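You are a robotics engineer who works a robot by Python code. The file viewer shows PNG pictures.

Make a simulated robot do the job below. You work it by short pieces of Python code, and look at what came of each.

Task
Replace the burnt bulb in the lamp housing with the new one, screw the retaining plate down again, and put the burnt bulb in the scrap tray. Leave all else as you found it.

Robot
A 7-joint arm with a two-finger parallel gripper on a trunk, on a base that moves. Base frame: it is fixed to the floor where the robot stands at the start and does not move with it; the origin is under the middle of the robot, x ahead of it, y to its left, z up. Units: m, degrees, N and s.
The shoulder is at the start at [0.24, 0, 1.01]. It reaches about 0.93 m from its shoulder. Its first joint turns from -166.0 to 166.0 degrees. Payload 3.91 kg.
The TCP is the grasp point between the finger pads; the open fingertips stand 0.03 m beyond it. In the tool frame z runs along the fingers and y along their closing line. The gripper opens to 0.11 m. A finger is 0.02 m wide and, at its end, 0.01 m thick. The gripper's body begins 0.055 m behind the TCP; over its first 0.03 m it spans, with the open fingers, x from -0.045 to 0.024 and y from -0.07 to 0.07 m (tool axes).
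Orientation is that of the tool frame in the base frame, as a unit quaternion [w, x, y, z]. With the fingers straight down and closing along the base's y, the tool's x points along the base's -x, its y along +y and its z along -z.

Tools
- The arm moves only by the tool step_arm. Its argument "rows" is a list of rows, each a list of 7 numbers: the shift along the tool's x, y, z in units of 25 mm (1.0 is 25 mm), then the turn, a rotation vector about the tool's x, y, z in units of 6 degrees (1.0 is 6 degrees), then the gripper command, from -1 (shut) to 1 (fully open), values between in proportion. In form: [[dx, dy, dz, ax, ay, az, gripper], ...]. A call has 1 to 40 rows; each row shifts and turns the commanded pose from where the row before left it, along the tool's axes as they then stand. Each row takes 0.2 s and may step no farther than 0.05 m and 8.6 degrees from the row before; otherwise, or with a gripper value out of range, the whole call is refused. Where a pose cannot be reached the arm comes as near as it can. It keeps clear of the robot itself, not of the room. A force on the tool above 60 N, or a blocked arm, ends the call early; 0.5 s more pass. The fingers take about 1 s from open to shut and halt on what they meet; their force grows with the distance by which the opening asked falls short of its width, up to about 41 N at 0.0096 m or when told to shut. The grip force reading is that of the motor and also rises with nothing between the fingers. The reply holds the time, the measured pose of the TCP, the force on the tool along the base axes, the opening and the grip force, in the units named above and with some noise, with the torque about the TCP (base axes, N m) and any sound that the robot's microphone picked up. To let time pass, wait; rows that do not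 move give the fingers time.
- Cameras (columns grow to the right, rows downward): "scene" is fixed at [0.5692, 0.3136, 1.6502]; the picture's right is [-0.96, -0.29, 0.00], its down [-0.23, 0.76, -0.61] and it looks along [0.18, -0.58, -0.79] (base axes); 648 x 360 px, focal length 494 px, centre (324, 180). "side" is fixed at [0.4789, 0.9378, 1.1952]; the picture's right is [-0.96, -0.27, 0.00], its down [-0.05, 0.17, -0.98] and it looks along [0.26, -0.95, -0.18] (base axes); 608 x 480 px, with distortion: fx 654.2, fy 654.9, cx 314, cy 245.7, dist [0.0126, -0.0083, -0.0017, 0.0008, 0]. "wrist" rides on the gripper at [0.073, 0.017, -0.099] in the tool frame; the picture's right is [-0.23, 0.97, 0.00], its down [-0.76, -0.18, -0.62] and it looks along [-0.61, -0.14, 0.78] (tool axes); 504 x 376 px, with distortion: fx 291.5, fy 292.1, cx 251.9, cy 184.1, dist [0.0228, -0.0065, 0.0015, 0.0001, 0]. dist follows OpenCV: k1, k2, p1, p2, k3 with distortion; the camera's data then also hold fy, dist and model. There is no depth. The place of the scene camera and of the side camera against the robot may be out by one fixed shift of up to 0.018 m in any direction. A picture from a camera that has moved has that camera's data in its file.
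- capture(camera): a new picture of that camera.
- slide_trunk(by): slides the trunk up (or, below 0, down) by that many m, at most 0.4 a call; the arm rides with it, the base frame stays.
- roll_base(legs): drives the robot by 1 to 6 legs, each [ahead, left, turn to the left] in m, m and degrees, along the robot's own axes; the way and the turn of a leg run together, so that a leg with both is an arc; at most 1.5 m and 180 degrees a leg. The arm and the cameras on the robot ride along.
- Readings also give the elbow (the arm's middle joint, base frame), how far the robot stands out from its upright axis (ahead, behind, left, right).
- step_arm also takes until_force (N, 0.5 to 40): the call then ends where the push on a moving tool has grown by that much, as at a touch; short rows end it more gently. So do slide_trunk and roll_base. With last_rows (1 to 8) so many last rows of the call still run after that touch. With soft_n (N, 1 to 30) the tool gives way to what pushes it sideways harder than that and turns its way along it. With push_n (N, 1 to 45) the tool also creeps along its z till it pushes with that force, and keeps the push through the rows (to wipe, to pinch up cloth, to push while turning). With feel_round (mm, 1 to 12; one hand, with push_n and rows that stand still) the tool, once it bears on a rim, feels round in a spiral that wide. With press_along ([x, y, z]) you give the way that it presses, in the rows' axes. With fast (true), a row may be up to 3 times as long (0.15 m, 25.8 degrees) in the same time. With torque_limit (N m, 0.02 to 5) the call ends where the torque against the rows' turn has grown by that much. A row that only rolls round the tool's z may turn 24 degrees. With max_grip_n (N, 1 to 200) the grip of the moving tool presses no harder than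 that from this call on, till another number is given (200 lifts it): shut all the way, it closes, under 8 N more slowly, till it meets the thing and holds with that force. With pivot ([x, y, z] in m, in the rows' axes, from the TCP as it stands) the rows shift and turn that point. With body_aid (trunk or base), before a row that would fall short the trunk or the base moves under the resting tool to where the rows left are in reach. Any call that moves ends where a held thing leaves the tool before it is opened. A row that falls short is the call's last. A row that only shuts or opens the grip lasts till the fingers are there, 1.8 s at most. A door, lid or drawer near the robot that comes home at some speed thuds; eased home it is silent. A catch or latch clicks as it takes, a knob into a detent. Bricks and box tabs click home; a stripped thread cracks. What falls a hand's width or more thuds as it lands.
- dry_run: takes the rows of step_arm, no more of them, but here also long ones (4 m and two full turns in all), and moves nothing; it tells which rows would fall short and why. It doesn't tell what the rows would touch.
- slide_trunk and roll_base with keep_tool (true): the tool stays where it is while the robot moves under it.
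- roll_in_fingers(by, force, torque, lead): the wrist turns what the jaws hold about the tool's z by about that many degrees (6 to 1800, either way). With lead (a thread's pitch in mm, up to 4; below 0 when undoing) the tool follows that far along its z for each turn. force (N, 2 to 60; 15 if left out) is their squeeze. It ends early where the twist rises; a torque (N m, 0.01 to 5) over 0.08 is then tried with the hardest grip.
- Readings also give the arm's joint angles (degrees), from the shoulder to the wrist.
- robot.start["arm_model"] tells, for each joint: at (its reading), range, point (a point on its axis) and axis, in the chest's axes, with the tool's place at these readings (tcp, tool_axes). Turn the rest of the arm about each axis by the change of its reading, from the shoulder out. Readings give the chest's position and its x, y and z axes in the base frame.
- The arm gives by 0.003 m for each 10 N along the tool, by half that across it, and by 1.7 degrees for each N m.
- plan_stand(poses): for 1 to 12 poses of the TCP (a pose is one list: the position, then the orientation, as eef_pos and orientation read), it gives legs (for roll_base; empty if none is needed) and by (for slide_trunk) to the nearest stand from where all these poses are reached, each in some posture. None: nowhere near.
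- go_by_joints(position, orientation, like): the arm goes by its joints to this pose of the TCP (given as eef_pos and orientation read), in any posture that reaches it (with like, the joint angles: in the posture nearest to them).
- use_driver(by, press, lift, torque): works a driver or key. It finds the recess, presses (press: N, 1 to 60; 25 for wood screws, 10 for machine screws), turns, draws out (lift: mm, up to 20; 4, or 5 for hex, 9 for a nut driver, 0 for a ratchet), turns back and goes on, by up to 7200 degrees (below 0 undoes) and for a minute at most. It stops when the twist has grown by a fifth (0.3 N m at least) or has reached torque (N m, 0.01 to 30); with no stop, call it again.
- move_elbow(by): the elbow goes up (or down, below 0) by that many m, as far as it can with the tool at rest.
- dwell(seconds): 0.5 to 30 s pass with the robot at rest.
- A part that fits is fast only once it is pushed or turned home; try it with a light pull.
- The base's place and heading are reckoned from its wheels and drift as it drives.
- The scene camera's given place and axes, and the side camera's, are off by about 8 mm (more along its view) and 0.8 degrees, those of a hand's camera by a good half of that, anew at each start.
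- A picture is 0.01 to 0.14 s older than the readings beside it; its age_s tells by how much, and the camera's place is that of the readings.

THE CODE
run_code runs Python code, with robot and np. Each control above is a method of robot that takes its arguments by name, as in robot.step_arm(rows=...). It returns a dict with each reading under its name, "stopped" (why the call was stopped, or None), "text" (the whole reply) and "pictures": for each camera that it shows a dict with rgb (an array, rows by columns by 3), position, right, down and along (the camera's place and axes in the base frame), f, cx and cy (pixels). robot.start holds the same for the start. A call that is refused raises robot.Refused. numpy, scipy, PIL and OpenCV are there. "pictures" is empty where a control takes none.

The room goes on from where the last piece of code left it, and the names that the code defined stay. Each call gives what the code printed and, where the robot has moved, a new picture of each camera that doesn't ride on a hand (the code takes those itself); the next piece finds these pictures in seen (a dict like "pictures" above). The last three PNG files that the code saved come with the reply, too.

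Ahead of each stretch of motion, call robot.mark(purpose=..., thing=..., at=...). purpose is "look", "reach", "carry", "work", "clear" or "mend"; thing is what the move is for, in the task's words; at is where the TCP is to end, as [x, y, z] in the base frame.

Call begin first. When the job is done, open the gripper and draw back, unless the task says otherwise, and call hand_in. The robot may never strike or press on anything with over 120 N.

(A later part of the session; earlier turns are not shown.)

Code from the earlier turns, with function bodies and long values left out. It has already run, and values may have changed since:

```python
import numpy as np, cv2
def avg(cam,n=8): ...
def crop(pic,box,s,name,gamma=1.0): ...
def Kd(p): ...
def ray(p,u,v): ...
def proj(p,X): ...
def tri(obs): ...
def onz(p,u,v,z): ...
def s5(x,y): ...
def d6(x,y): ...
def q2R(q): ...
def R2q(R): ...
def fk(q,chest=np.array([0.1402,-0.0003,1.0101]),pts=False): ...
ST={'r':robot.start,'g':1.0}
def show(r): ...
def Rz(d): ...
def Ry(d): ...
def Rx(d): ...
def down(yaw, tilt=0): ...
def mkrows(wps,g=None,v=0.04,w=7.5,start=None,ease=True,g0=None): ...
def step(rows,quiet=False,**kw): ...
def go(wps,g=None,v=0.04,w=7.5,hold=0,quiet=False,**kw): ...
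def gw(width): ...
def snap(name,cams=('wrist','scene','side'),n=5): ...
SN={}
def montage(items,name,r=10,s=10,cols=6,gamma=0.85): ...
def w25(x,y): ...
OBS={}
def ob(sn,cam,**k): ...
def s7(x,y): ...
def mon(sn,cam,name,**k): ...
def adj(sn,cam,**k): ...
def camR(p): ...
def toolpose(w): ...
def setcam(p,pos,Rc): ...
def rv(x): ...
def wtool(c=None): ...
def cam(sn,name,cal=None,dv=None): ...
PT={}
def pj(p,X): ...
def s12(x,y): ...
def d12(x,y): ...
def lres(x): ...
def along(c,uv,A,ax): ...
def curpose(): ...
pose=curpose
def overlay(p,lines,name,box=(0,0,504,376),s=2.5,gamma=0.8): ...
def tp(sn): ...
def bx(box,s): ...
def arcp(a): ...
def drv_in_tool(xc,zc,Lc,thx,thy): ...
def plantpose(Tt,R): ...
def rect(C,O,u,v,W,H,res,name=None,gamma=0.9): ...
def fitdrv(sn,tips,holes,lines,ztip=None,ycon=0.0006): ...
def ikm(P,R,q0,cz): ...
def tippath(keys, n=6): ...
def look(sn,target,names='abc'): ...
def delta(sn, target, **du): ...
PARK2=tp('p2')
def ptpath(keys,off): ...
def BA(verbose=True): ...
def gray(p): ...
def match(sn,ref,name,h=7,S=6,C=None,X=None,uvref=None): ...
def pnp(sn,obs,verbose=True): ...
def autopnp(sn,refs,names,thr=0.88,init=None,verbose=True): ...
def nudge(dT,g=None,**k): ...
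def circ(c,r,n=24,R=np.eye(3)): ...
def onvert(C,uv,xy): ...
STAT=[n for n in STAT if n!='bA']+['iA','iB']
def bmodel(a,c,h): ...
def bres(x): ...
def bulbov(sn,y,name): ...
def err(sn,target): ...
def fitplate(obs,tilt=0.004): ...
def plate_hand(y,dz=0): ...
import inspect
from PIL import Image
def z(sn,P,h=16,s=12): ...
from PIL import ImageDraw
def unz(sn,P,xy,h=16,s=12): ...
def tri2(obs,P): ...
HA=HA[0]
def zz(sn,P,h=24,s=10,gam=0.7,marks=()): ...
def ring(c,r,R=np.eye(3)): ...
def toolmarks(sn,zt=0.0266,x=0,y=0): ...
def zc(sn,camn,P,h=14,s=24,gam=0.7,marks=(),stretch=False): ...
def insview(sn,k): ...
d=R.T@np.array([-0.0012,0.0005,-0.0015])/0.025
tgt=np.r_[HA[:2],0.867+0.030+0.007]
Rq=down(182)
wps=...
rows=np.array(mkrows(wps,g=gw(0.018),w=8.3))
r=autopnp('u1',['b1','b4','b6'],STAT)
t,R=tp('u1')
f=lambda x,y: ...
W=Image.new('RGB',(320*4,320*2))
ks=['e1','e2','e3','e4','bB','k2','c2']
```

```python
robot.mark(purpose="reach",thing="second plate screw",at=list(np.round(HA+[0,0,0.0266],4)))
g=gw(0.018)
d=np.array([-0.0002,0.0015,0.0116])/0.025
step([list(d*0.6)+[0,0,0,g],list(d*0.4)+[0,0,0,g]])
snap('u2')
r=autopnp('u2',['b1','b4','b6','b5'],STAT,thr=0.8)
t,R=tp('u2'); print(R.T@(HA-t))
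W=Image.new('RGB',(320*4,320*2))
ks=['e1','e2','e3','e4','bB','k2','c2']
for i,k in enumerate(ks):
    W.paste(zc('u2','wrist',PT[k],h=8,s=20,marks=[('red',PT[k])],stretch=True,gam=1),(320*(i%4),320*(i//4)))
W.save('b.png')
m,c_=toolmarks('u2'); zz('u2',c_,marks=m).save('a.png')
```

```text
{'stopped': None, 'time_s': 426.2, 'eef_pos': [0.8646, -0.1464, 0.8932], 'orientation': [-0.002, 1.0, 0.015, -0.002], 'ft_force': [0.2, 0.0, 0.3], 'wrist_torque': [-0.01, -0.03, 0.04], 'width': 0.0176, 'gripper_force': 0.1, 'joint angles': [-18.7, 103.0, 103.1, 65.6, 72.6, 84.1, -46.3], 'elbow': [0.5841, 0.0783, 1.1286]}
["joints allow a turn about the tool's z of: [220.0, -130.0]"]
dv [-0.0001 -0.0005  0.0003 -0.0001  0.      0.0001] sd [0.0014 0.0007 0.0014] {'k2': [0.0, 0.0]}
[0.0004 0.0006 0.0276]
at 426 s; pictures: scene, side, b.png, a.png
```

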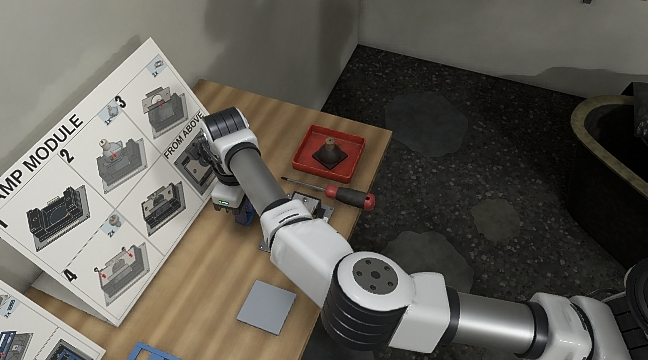

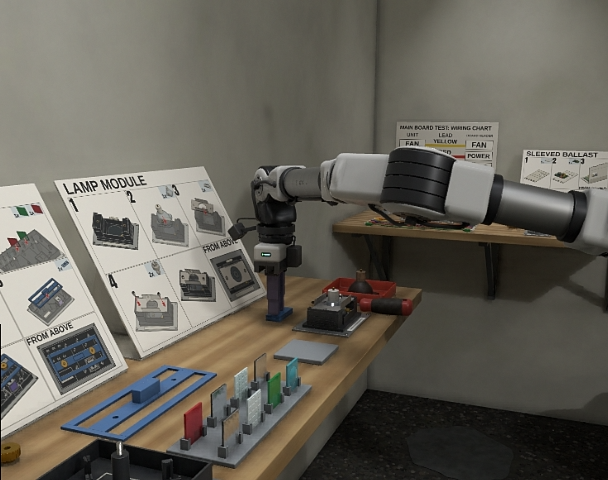

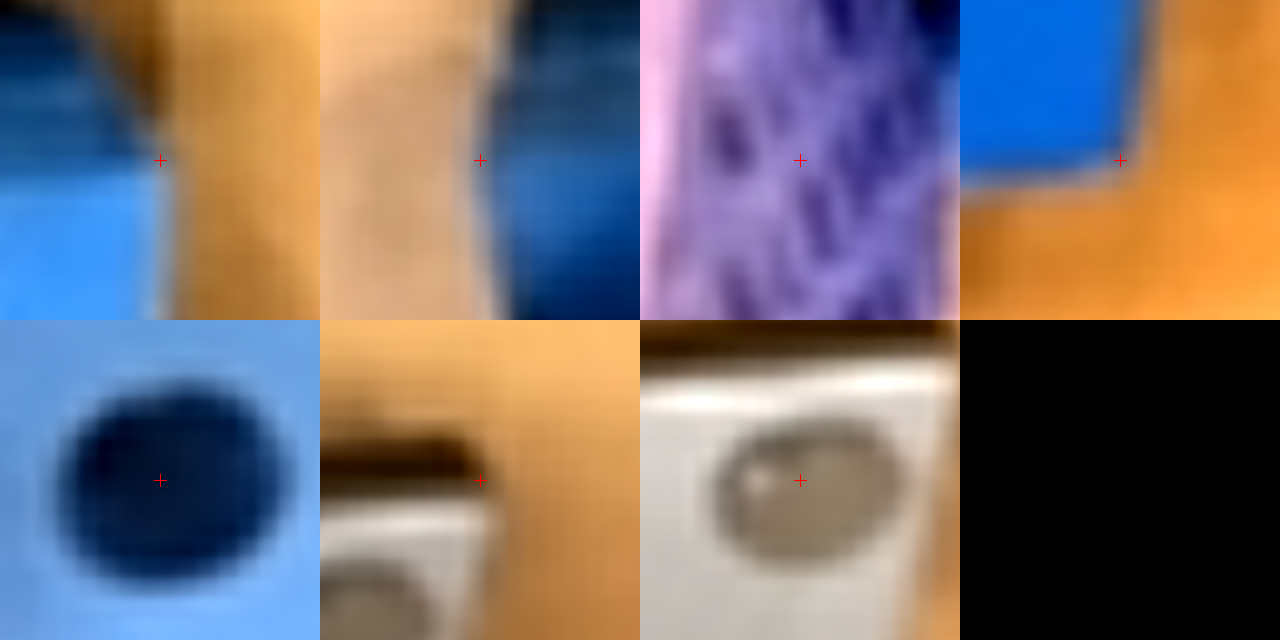

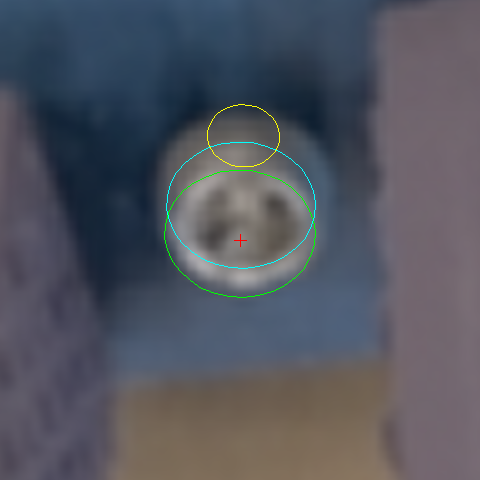

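```python
step([[0,0,0.0009/0.025,0,0,0,g],[0,0,0,0,0,0,-1]],max_grip_n=25)
snap('u3',n=8)
r=autopnp('u3',['b1','b4','b6','b5'],STAT,thr=0.8)
t,R=tp('u3'); print(R.T@(HA-t))
W=Image.new('RGB',(480*3,480))
for i,s_ in enumerate(['u3','r3','b4']):
    m,c_=toolmarks(s_); W.paste(zc(s_,'wrist',c_+[0,0,-0.004],h=16,s=15,marks=m,stretch=True,gam=0.8),(480*i,0))
W.save('a.png')
```

```text
{'stopped': None, 'time_s': 427.3, 'eef_pos': [0.863, -0.1472, 0.8927], 'orientation': [-0.002, 1.0, 0.015, -0.002], 'ft_force': [-1.4, 0.4, 0.0], 'wrist_torque': [0.01, 0.01, 0.01], 'width': 0.0079, 'gripper_force': 27.7, 'joint angles': [-18.8, 103.0, 103.1, 66.0, 72.6, 83.9, -46.5], 'elbow': [0.5819, 0.0801, 1.1269]}
["joints allow a turn about the tool's z of: [220.0, -130.0]"]
dv [-0.001   0.0004  0.0004 -0.0027 -0.0007  0.0012] sd [0.0004 0.0003 0.0005] {'k2': [0.3, 0.2], 'k3': [0.4, -0.8], 'e2': [-0.6, 0.3]}
[0.002  0.0006 0.0262]
at 427 s; pictures: scene, side, a.png
```

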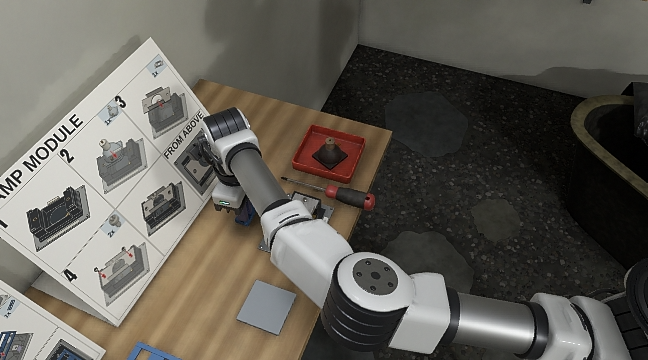

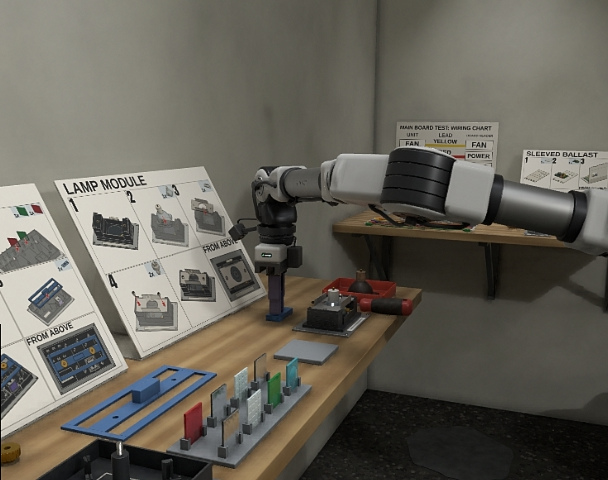

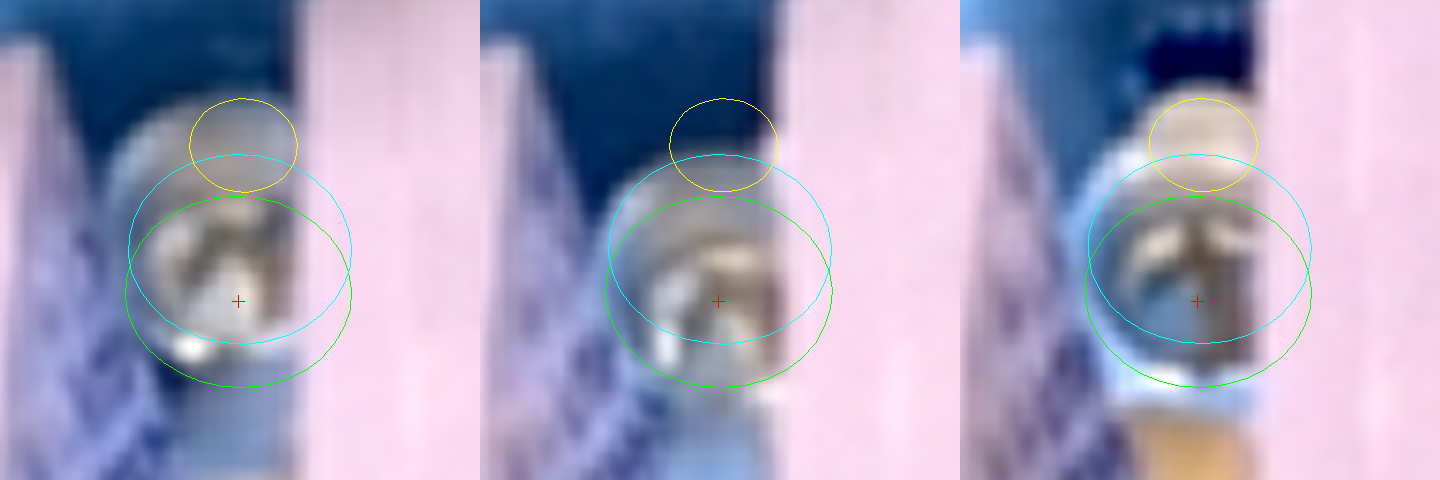

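```python
t,R=pose()
Ra=down(272)
tgt=np.array([PT['iA'][0],PT['iA'][1]-0.0003,0.931])-Ra@np.array([0.0017,0,0])
robot.mark(purpose="carry",thing="second plate screw",at=list(np.round(tgt,4)))
wps=[(t+[0,0,0.016],R),(np.array([0.838,-0.132,0.942]),down(205)),(np.array([0.80,-0.115,0.948]),down(240)),(np.array([0.767,-0.114,0.944]),down(268)),(tgt,Ra)]
rows=mkrows(wps,g=-1,v=0.025,w=8); print(len(rows),robot.dry_run(rows=rows)['text'])
step(rows)
snap('u4',n=12)
r=autopnp('u4',['f4','f7'],STAT)
t,R=tp('u4'); print(t,R.T@(PT['iA']-t))
crop(SN['u4']['wrist'],(0,0,504,376),2.5,'b.png',0.7)
def insview(sn,k,x=0,y=0,zt=0.0266):
    m,c_=toolmarks(sn,zt,x,y); m+= [('magenta',ring(PT[k],0.002)),('magenta',ring(np.r_[PT[k][:2],0.887],0.003))]
    W=Image.new('RGB',(720*2,720))
    W.paste(zc(sn,'wrist',c_+[0,0,-0.012],h=20,s=18,marks=m),(0,0)); W.paste(zc(sn,'wrist',c_+[0,0,-0.012],h=20,s=18,stretch=True,gam=1),(720,0)); W.save('a.png')
insview('u4','iA',0.0017)
m,c_=toolmarks('u4',x=0.0017); zc('u4','side',c_+[0,0,-0.008],marks=m[:1]+m[3:]).save('c.png')
```

```text
13 every row is in reach
{'stopped': None, 'time_s': 430.3, 'eef_pos': [0.7629, -0.1158, 0.9303], 'orientation': [0.001, 0.695, 0.719, -0.002], 'ft_force': [-0.4, 0.7, 0.2], 'wrist_torque': [0.02, 0.01, 0.01], 'width': 0.0077, 'gripper_force': 28.0, 'joint angles': [-35.1, 110.3, 96.6, 94.3, 69.9, 82.1, -148.6], 'elbow': [0.5358, 0.1661, 1.173]}
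["joints allow a turn about the tool's z of: [320.0, -30.0]"]
dv [0. 0. 0. 0. 0. 0.] sd [0.002 0.002 0.002] {}
[ 0.7619 -0.1163  0.9313] [ 0.0029 -0.0008  0.046 ]
at 430 s; pictures: scene, side, b.png, a.png, c.png
```

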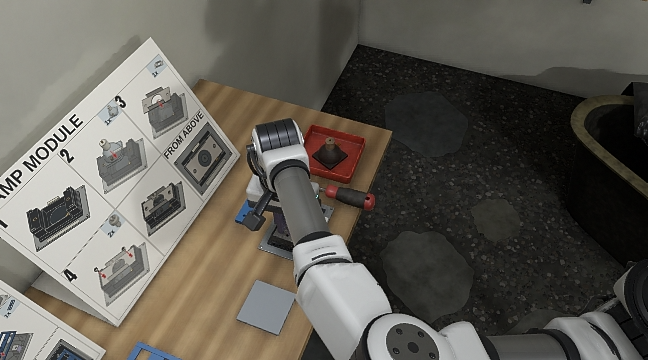

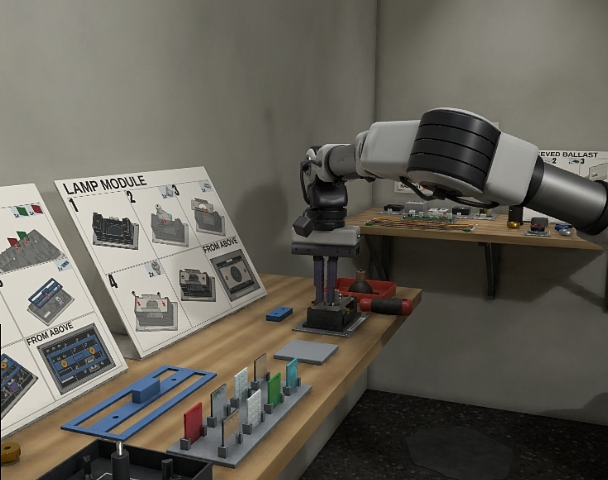

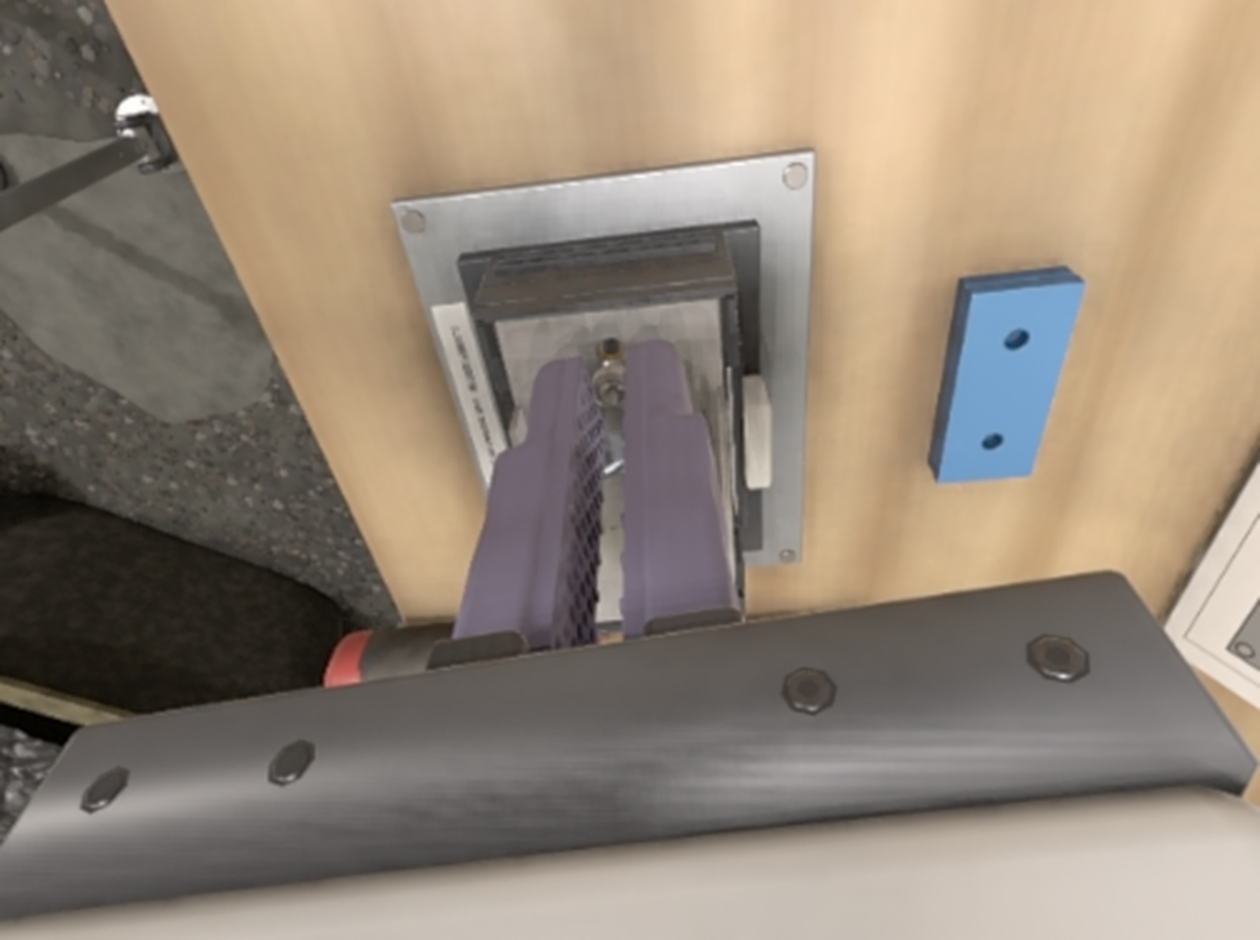

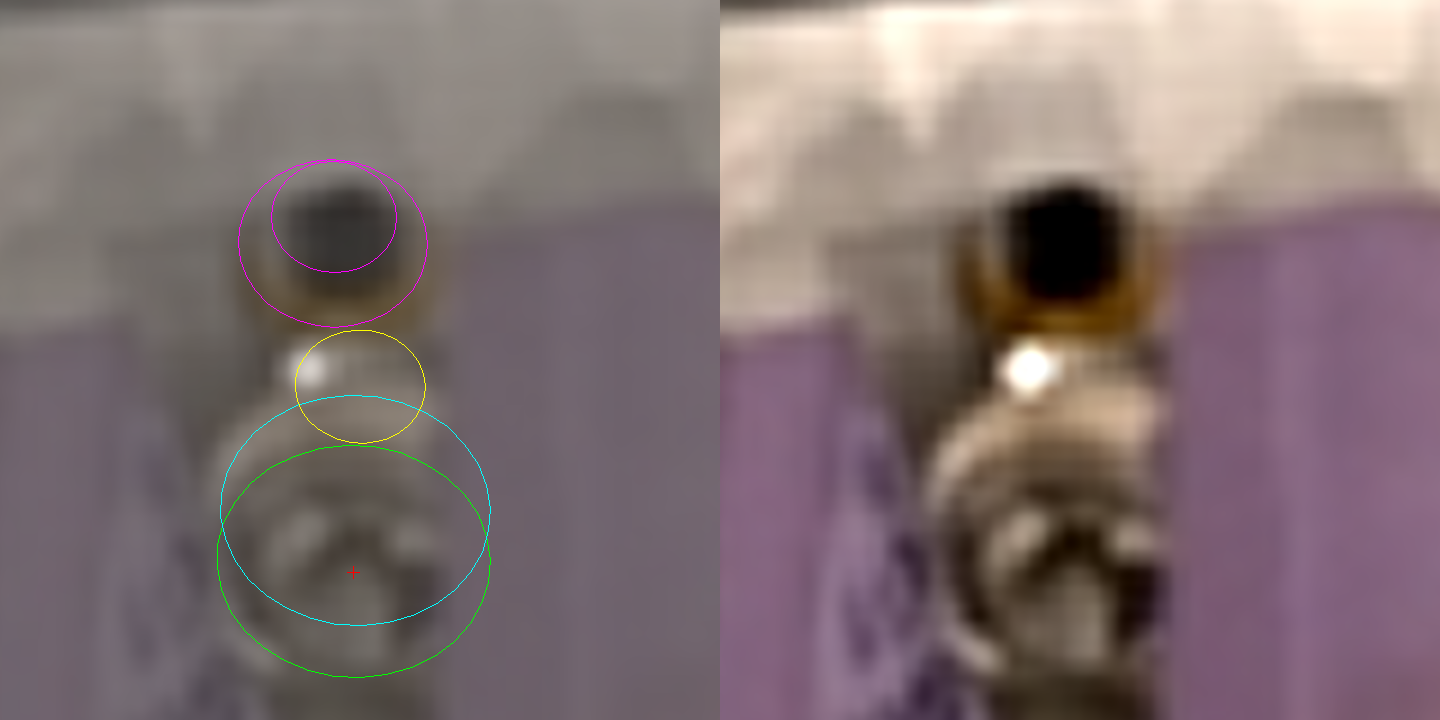

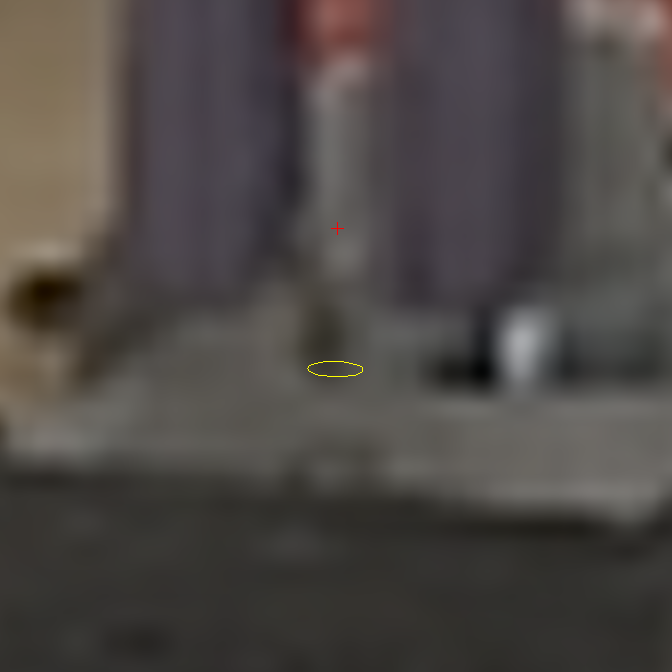

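```python
ks=['c3','c4','k3','c2','h2','h3','e1','e2','e3','e4','bA','bB']
def sheet(sn,ks,name='a.png'):
    W=Image.new('RGB',(320*4,320*((len(ks)+3)//4)))
    for i,k in enumerate(ks):
        im=zc(sn,'wrist',PT[k],h=8,s=20,marks=[('red',PT[k])],gam=0.7); ImageDraw.Draw(im).text((4,4),k,fill='red')
        W.paste(im,(320*(i%4),320*(i//4)))
    W.save(name)
sheet('u4',ks)
print(type(OBS), OBS[:3] if isinstance(OBS,list) else list(OBS.items())[:3])
```

```text
<class 'dict'> [(('w1', 'wrist', 'sB'), (238.5, 158.1)), (('w1', 'wrist', 'sA'), (292.09999999999997, 219.5)), (('w1', 'wrist', 'old'), (267.9, 208.3))]
at 430 s; pictures: a.png
```

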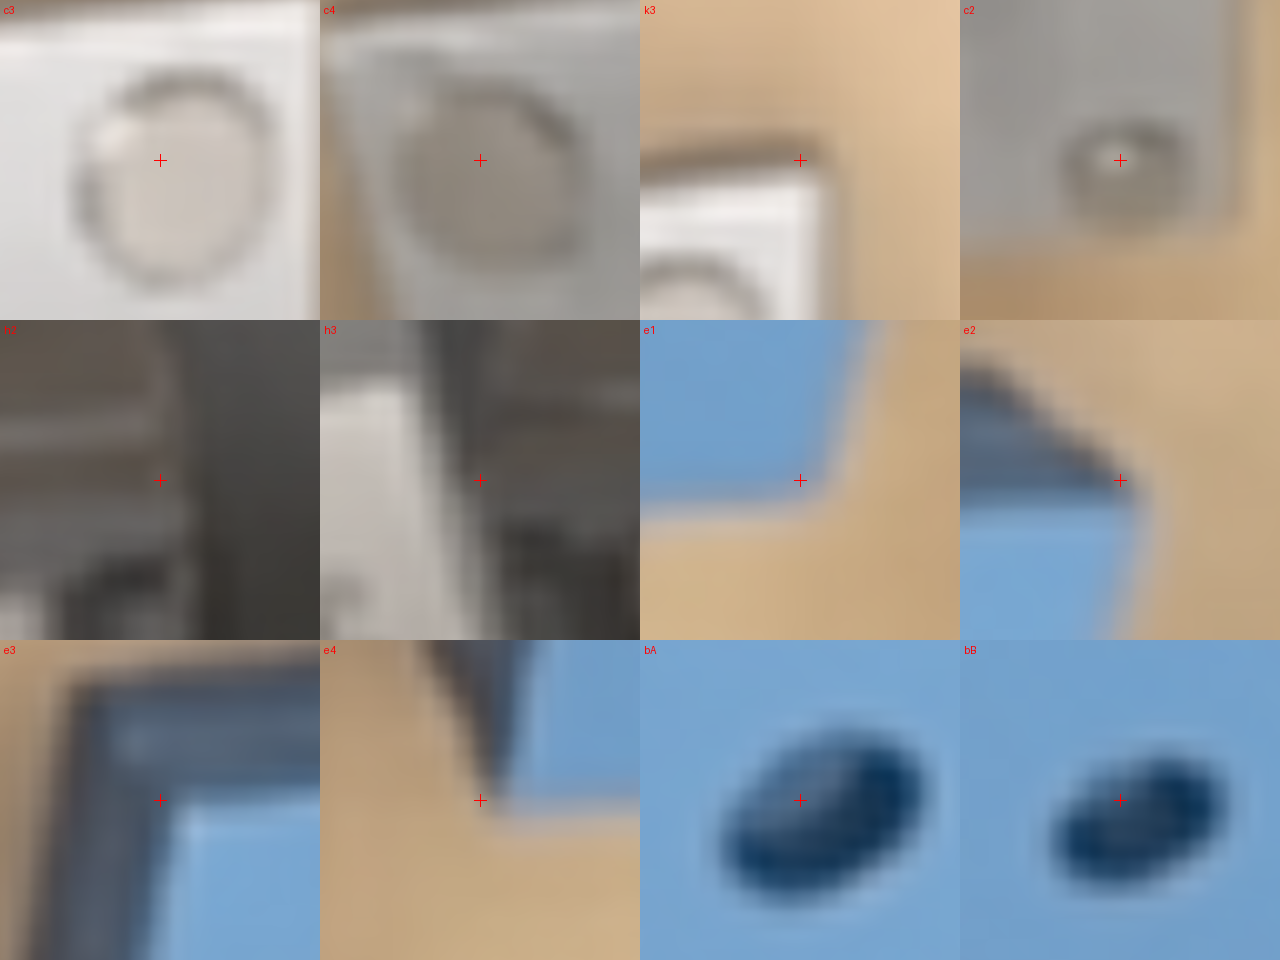

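```python
def manual(sn,offs,s=20):
    c=cam(sn,'wrist'); obs={k:tuple(pj(c,PT[k])+np.array(v)/s) for k,v in offs.items()}
    pnp(sn,obs)
    for k,v in obs.items(): OBS[(sn,'wrist',k)]=v
manual('u4',{'c3':(18,20),'c4':(10,15),'k3':(22,12),'c2':(10,22),'e1':(22,23),'e2':(23,12),'e3':(18,8),'e4':(23,26),'bA':(22,18),'bB':(20,20)})
t,R=tp('u4'); print(t,R.T@(PT['iA']-t),R[:,2])
insview('u4','iA',0.0017)
```

```text
dv [-0.0004  0.0001 -0.0009  0.0015  0.     -0.0001] sd [0.0003 0.0003 0.0004] {'c3': [0.0, -0.3], 'c4': [-0.1, 0.0], 'k3': [-0.2, 0.1], 'c2': [0.2, -0.1], 'e1': [-0.1, -0.2], 'e2': [0.1, 0.2], 'e3': [0.2, 0.4], 'e4': [-0.2, -0.3], 'bA': [0.0, -0.0], 'bB': [0.0, -0.0]}
[ 0.7615 -0.1162  0.9304] [ 0.0026 -0.0004  0.0451] [ 0.0021 -0.0054 -1.    ]
at 430 s; pictures: a.png
```

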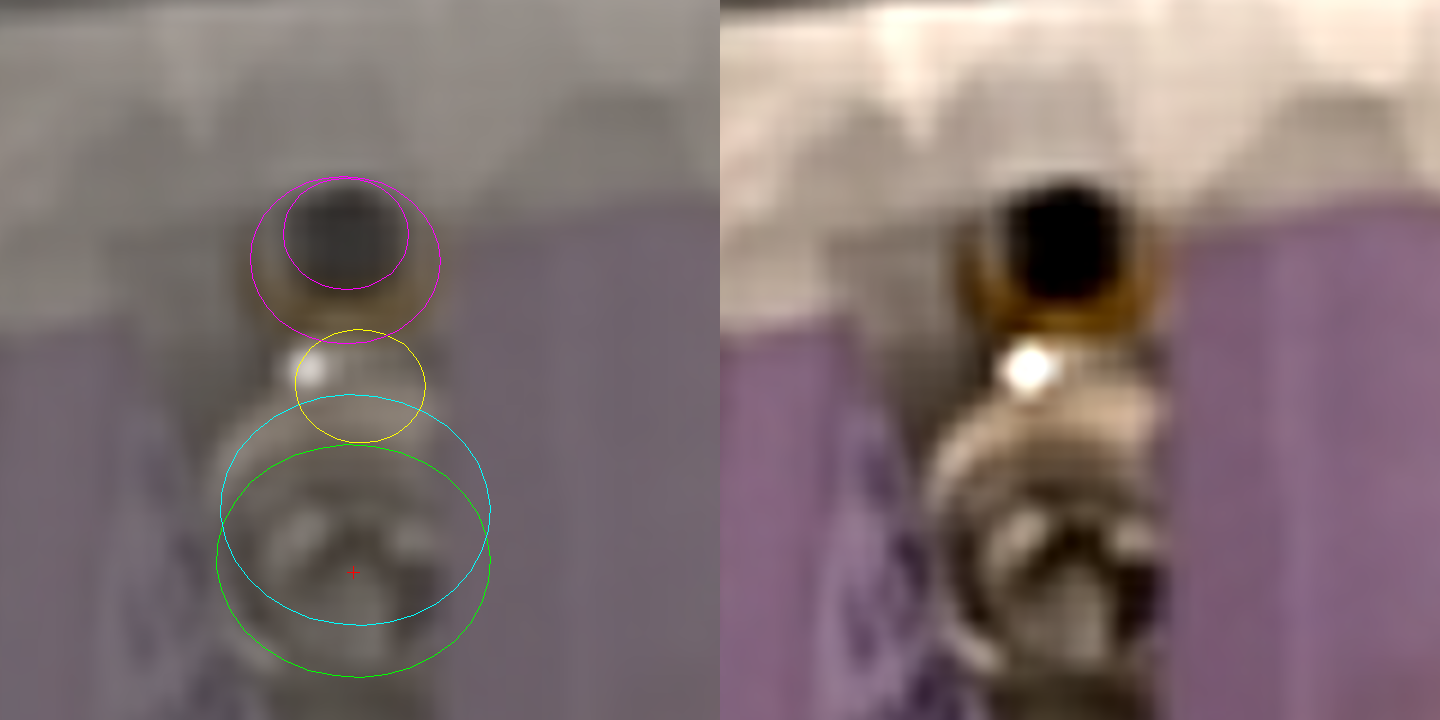

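```python
d=np.array([0.0006,-0.0003,0.005])/0.025
step([list(d*0.6)+[0,0,0,-1],list(d*0.4)+[0,0,0,-1],[0,0,0,0,0,0,-1]])
snap('u5',n=10)
r=autopnp('u5',['u4'],STAT+['c4','c2'])
t,R=tp('u5'); print(t,R.T@(PT['iA']-t))
insview('u5','iA',0.0018)
```

```text
{'stopped': None, 'time_s': 431.2, 'eef_pos': [0.7613, -0.115, 0.9255], 'orientation': [0.002, 0.696, 0.718, -0.002], 'ft_force': [-0.2, -0.5, -0.3], 'wrist_torque': [0.0, 0.0, 0.0], 'width': 0.0077, 'gripper_force': 27.5, 'joint angles': [-35.2, 110.0, 97.0, 94.6, 70.3, 81.6, -148.5], 'elbow': [0.539, 0.1681, 1.1702]}
["joints allow a turn about the tool's z of: [320.0, -30.0]"]
dv [-0.0004 -0.0001 -0.      0.0016 -0.0001 -0.0011] sd [0.0003 0.0003 0.0004] {'c2': [0.2, -0.0], 'c3': [-0.0, -0.2], 'c4': [-0.1, -0.0], 'k3': [-0.0, 0.1], 'e1': [-0.1, -0.2], 'e2': [0.1, 0.3], 'e3': [0.2, 0.5], 'e4': [-0.3, -0.5]}
[ 0.7609 -0.1151  0.9254] [0.0015 0.0002 0.0401]
at 431 s; pictures: scene, side, a.png
```

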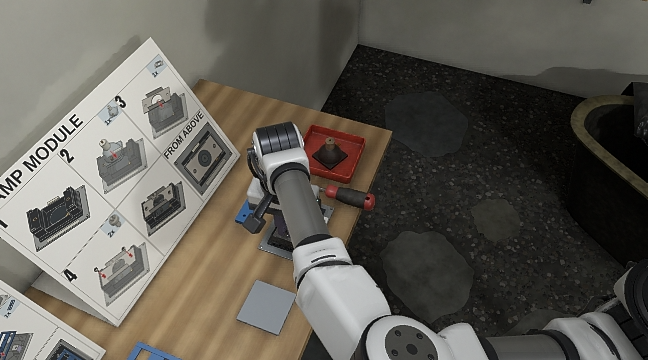

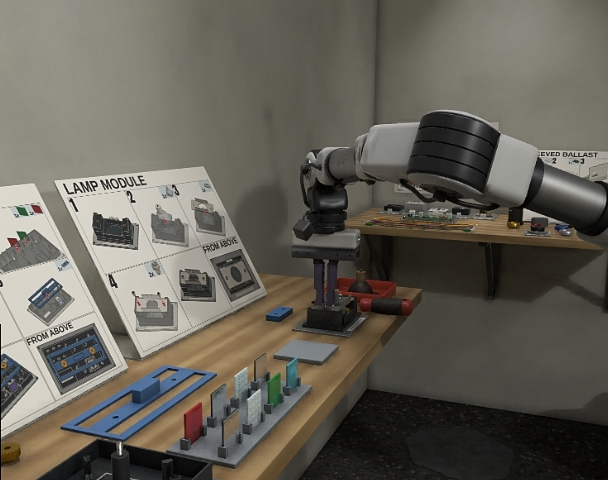

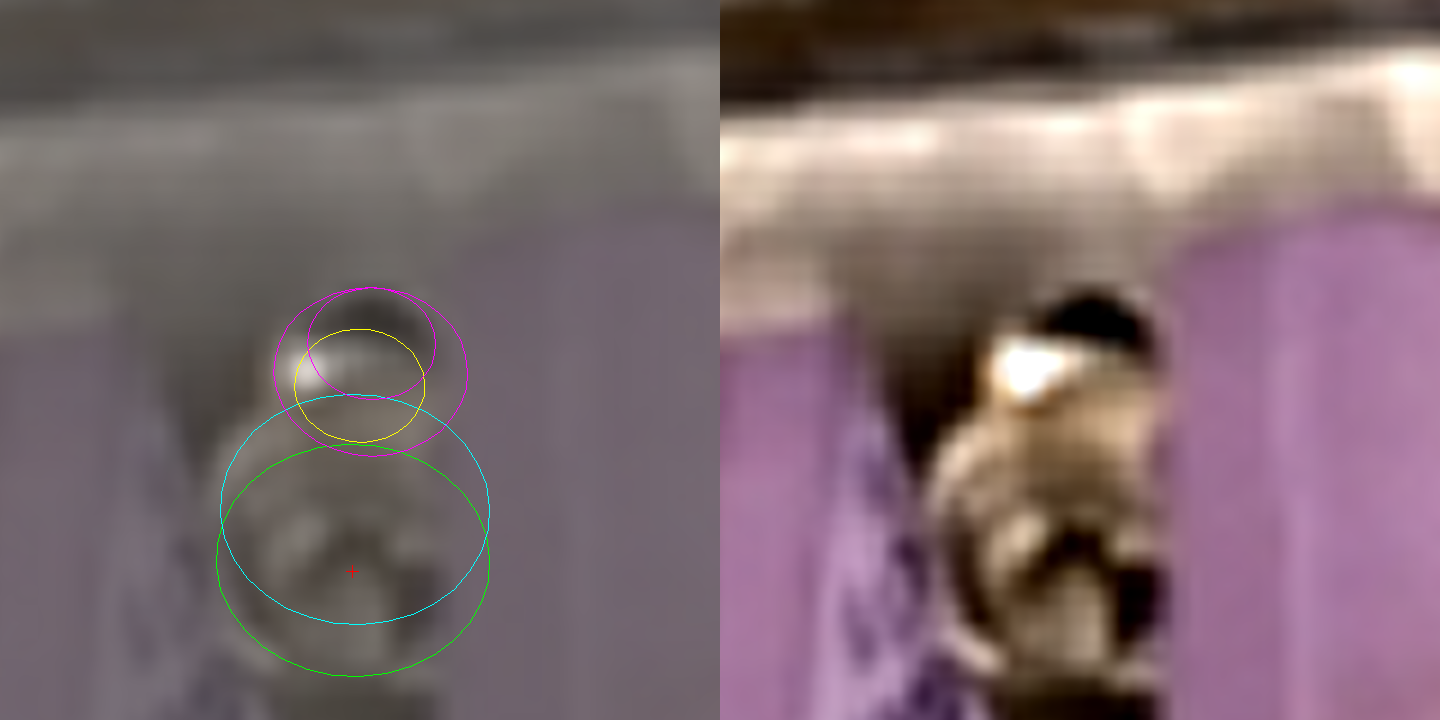

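```python
rows=[[-0.0003/0.025,0.0004/0.025,0.0008/0.025,0,0,0,-1]]+[[0,0,0.0007/0.025,0,0,0,-1]]*9
step(rows,until_force=3)
snap('u6',n=10)
r=autopnp('u6',['u4'],STAT+['c4','c2'])
t,R=tp('u6'); print(t,R.T@(PT['iA']-t))
insview('u6','iA',0.0018)
```

```text
{'stopped': "stopped in row 8: the force on the tool changed by as much as was asked; the commanded pose now lies on the row's line, as far along as the tool got", 'time_s': 433.4, 'eef_pos': [0.762, -0.1158, 0.9209], 'orientation': [0.002, 0.696, 0.718, -0.002], 'ft_force': [-0.5, 0.3, 0.6], 'wrist_torque': [0.03, -0.04, -0.01], 'width': 0.0076, 'gripper_force': 27.7, 'joint angles': [-35.1, 109.7, 97.3, 94.8, 70.6, 81.2, -148.7], 'elbow': [0.5357, 0.1663, 1.1671]}
["joints allow a turn about the tool's z of: [320.0, -30.0]", "stopped in row 8: the force on the tool changed by as much as was asked; the commanded pose now lies on the row's line, as far along as the tool got"]
dv [ 0.0003 -0.0001 -0.0009  0.0019 -0.0006 -0.0002] sd [0.0003 0.0003 0.0006] {'c2': [-0.0, -0.2], 'c3': [-0.0, -0.3], 'k3': [-0.3, 0.2], 'e1': [0.0, -0.2], 'e2': [0.3, 0.2], 'e3': [0.3, 0.5], 'e4': [-0.2, -0.4]}
[ 0.7608 -0.1156  0.9212] [0.002  0.0003 0.0359]
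at 433 s; pictures: scene, side, a.png
```

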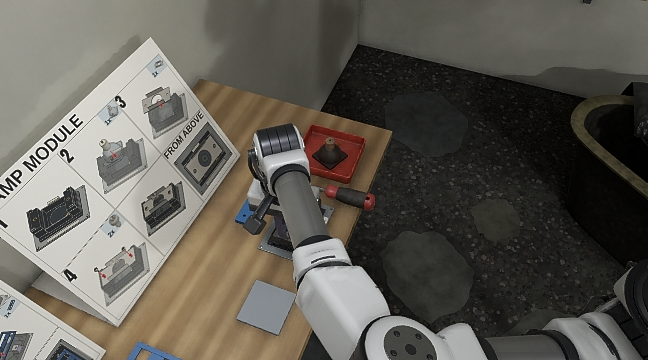

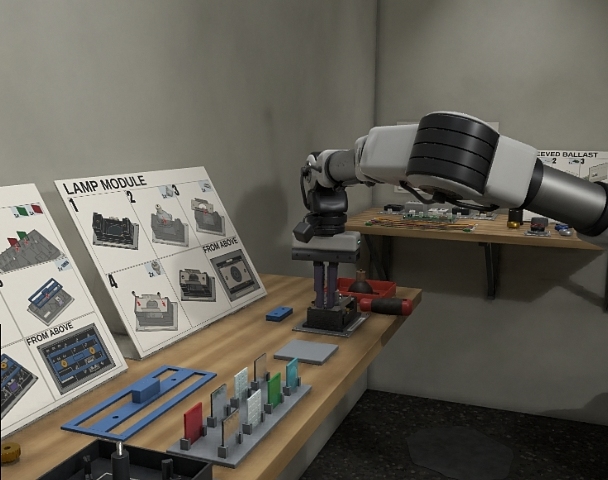

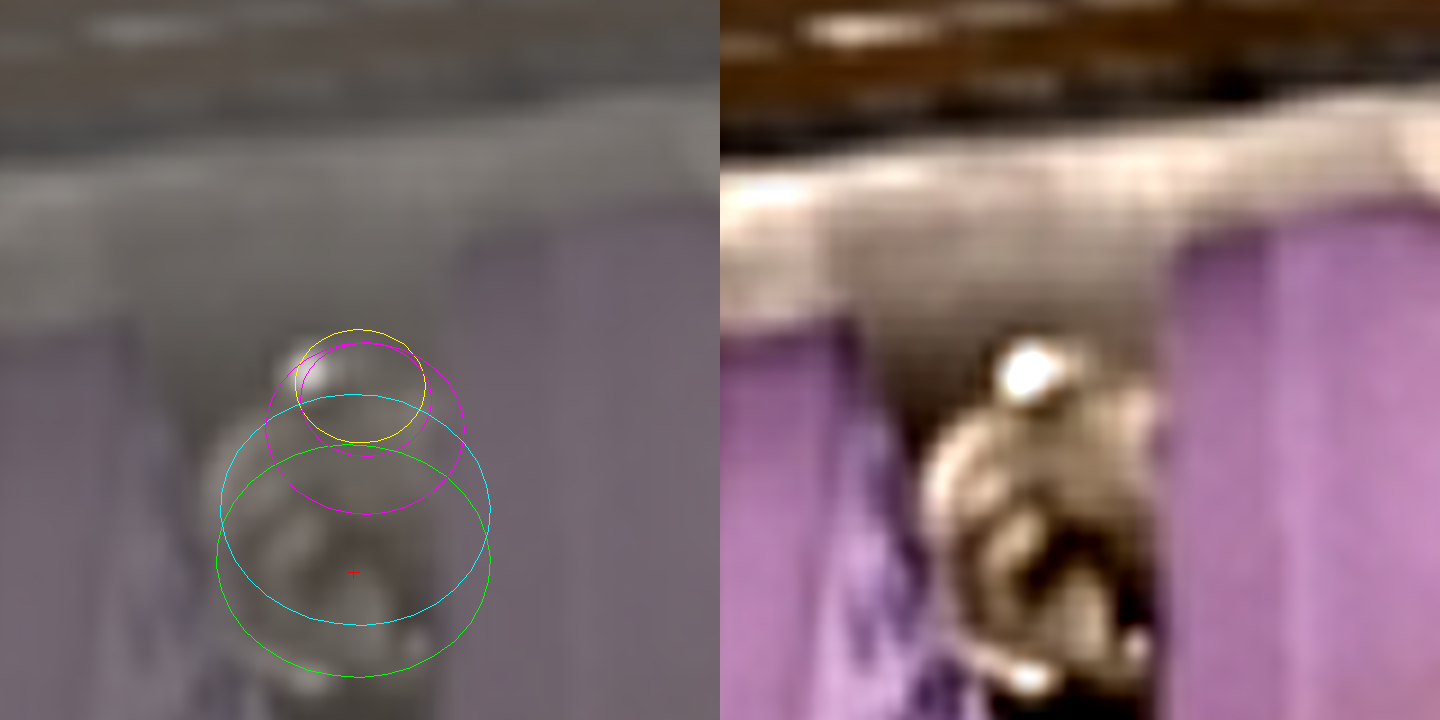

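```python
robot.mark(purpose="work",thing="second plate screw",at=[0.7612,-0.1142,0.9207])
rows=[[0,0.0002/0.025,0,0,0,0,-1],[0,0,0,0,0,0,-1],[0,0,0,0,0,1.4,-1]]+[[0,0,0,0,0,2.5,-1]]*19+[[0,0,0,0,0,1.4,-1]]
try:
    step(rows,push_n=4,pivot=[0.0018,0,0])
except robot.Refused as e:
    print('refused',e)
    rows=[[0,0.0002/0.025,0,0,0,0,-1],[0,0,0,0,0,0,-1]]+[[0,0,0,0,0,1.4,-1]]*36
    step(rows,push_n=4,pivot=[0.0018,0,0])
z0=ST['r']['eef_pos'][2]
step([[0,0,-0.0017/0.025,0,0,0,-1],[0,0,-0.0017/0.025,0,0,0,-1],[0,0,0,0,0,0,-1],[0,0,0,0,0,0,-1],[0,0,0,0,0,0,-1]])
snap('u7',n=8)
crop(SN['u7']['wrist'],(0,0,504,376),2.5,'b.png',0.7)
r=autopnp('u7',['o1','o2','o3'],[k for k in STAT if k not in('h4','iA')])
t,R=tp('u7'); print(t,R.T@(PT['iA']-t))
insview('u7','iA',0.0018)
```

```text
{'stopped': None, 'time_s': 438.5, 'eef_pos': [0.7635, -0.1153, 0.9208], 'orientation': [0.003, 0.259, 0.966, 0.0], 'ft_force': [0.7, -0.9, 2.7], 'wrist_torque': [0.01, -0.05, -0.01], 'width': 0.0077, 'gripper_force': 28.0, 'joint angles': [-35.3, 95.5, 84.3, 94.7, 84.1, 95.0, 150.1], 'elbow': [0.5508, 0.1784, 1.0891]}
["joints allow a turn about the tool's z of: [20.0, -330.0]"]
{'stopped': None, 'time_s': 439.6, 'eef_pos': [0.7635, -0.1153, 0.9208], 'orientation': [0.001, 0.257, 0.966, -0.001], 'ft_force': [-0.4, 0.5, -4.5], 'wrist_torque': [-0.01, 0.04, 0.01], 'width': 0.0077, 'gripper_force': 27.4, 'joint angles': [-35.3, 95.6, 84.3, 94.8, 84.0, 95.0, 149.8], 'elbow': [0.5508, 0.1784, 1.0891]}
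['mean force: [-0.3, 0.07, -4.53]', "joints allow a turn about the tool's z of: [20.0, -330.0]"]
dv [-0.0003 -0.      0.     -0.      0.     -0.0001] sd [0.0005 0.0015 0.0015] {'k1': [-0.0, -0.0]}
[ 0.7623 -0.1146  0.9203] [0.0016 0.0001 0.035 ]
at 440 s; pictures: scene, side, b.png, a.png
```

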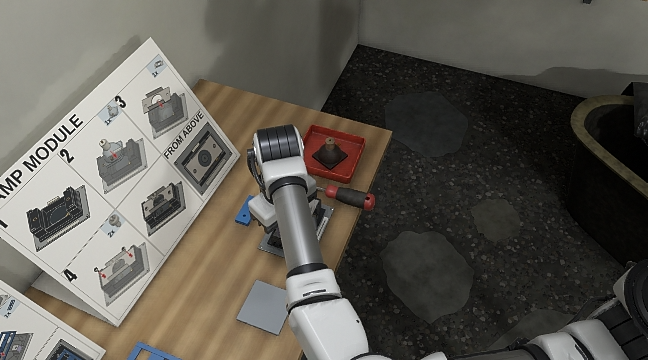

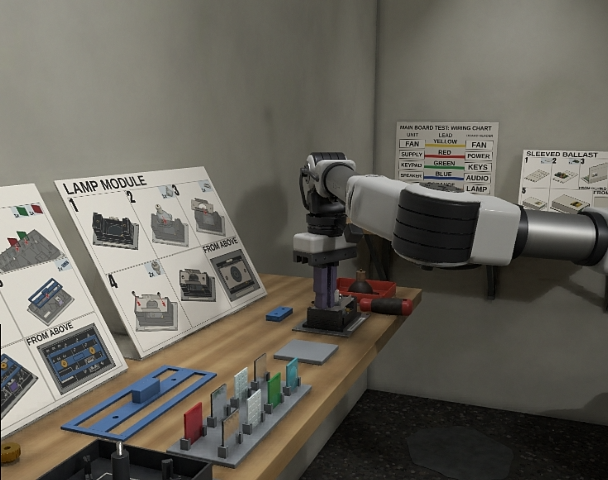

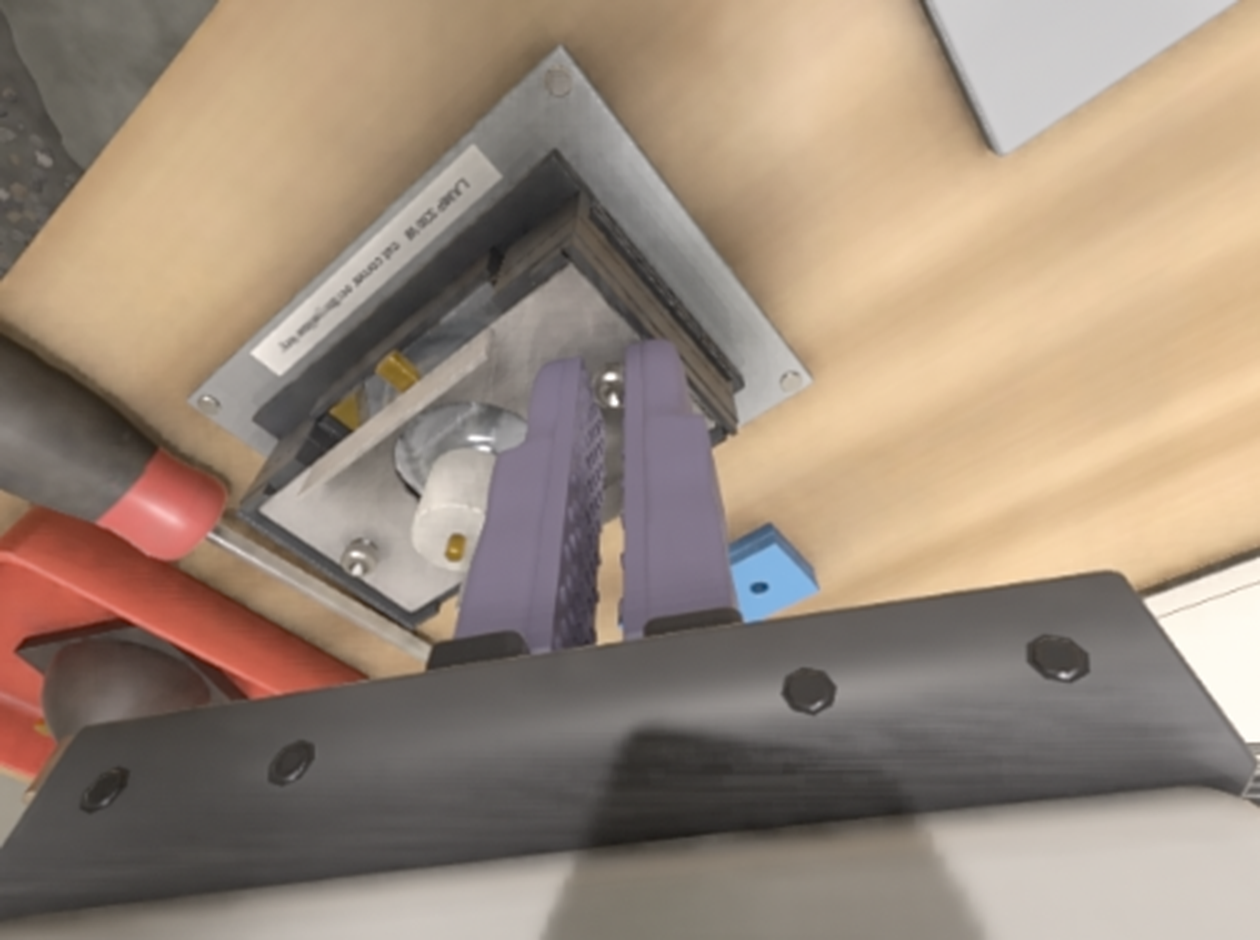

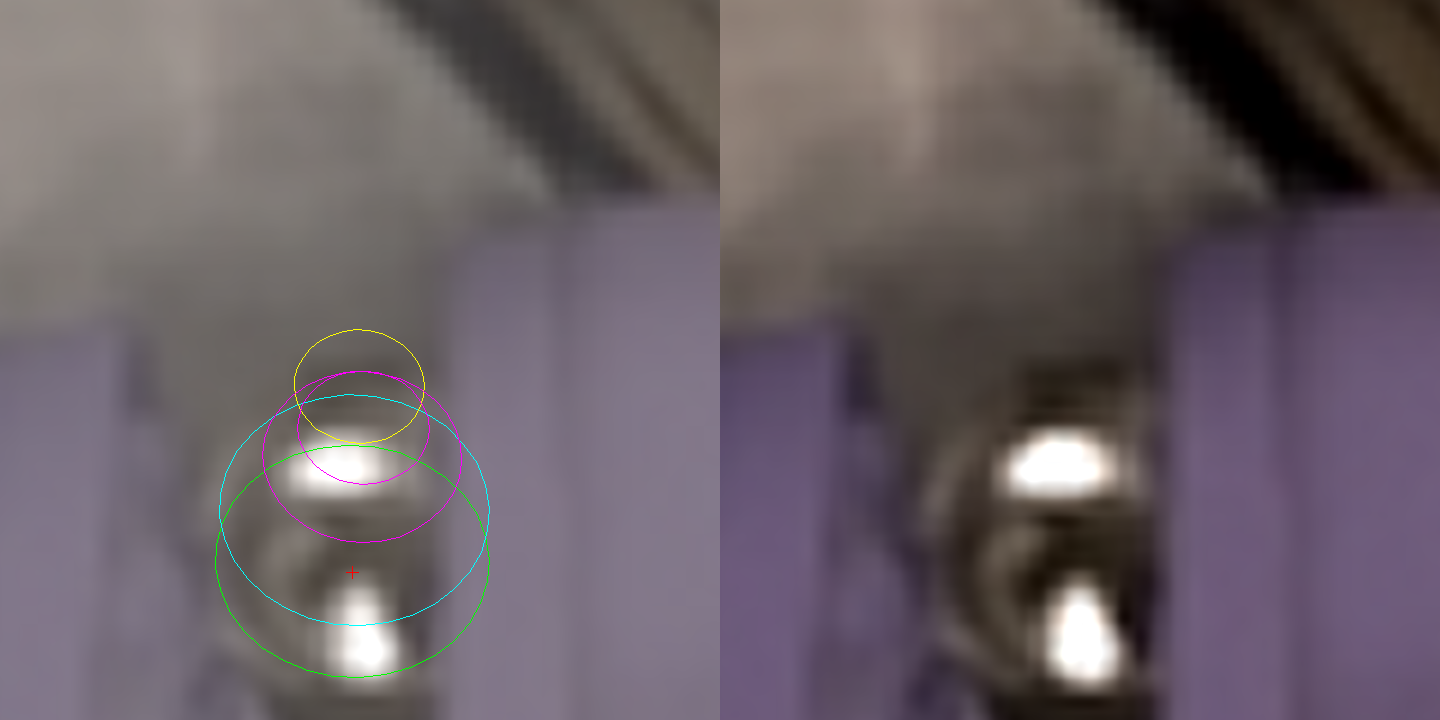

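```python
t,R=pose()
tP,RP=PARK2
pre=tP+np.array([-0.008,0,0.035])
wps=[(t+[0,0,0.035],R),(np.array([0.755,-0.15,0.965]),down(60)),(np.array([0.74,-0.195,0.96]),down(150,10)),(np.array([0.725,-0.225,0.94]),down(175.45,40)),(pre,RP)]
rows=np.array(mkrows(wps,g=gw(0.044),w=8.4))
rows[:2,6]=gw(0.02)
print(len(rows)); print(np.round(rows[:5],2))
print(robot.dry_run(rows=rows.tolist())['text'])
print(tP,RP)
for s_ in ['p0','p1','p2']: print(s_,tp(s_)[0],SN[s_]['width'],[k for k in OBS if k[0]==s_])
W=Image.new('RGB',(1200,600))
for i,s_ in enumerate(['f1','u7']):
    W.paste(zc(s_,'scene',np.array([0.68,-0.247,0.868]),h=50,s=6),(600*i,0))
W.save('a.png')
```

```text
34
[[-0.   -0.   -0.79  0.    0.    0.   -0.64]
 [-0.03 -0.08 -0.64 -0.    0.   -0.84 -0.64]
 [-0.03 -0.13 -0.04 -0.    0.   -1.38 -0.2 ]
 [-0.01 -0.13 -0.04 -0.    0.   -1.38 -0.2 ]
 [ 0.01 -0.13 -0.04 -0.    0.   -1.38 -0.2 ]]
every row is in reach
[ 0.6665 -0.2472  0.8702] [[ 0.0725 -0.0854  0.9937]
 [-0.0063 -0.9963 -0.0852]
 [ 0.9973 -0.0001 -0.0728]]
p0 [ 0.6661 -0.2478  0.9448] 0.0322 []
p1 [ 0.6655 -0.2482  0.8786] 0.0322 [('p1', 'wrist', 'fo1'), ('p1', 'wrist', 'fi4'), ('p1', 'wrist', 'fi3'), ('p1', 'wrist', 'h3'), ('p1', 'wrist', 'c2'), ('p1', 'wrist', 'c4'), ('p1', 'wrist', 'k2'), ('p1', 'wrist', 'old'), ('p1', 'wrist', 'hB'), ('p1', 'wrist', 'hA'), ('p1', 'wrist', 'e1')]
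p2 [ 0.6665 -0.2472  0.8702] 0.0406 []
at 440 s; pictures: scene, side, a.png
```

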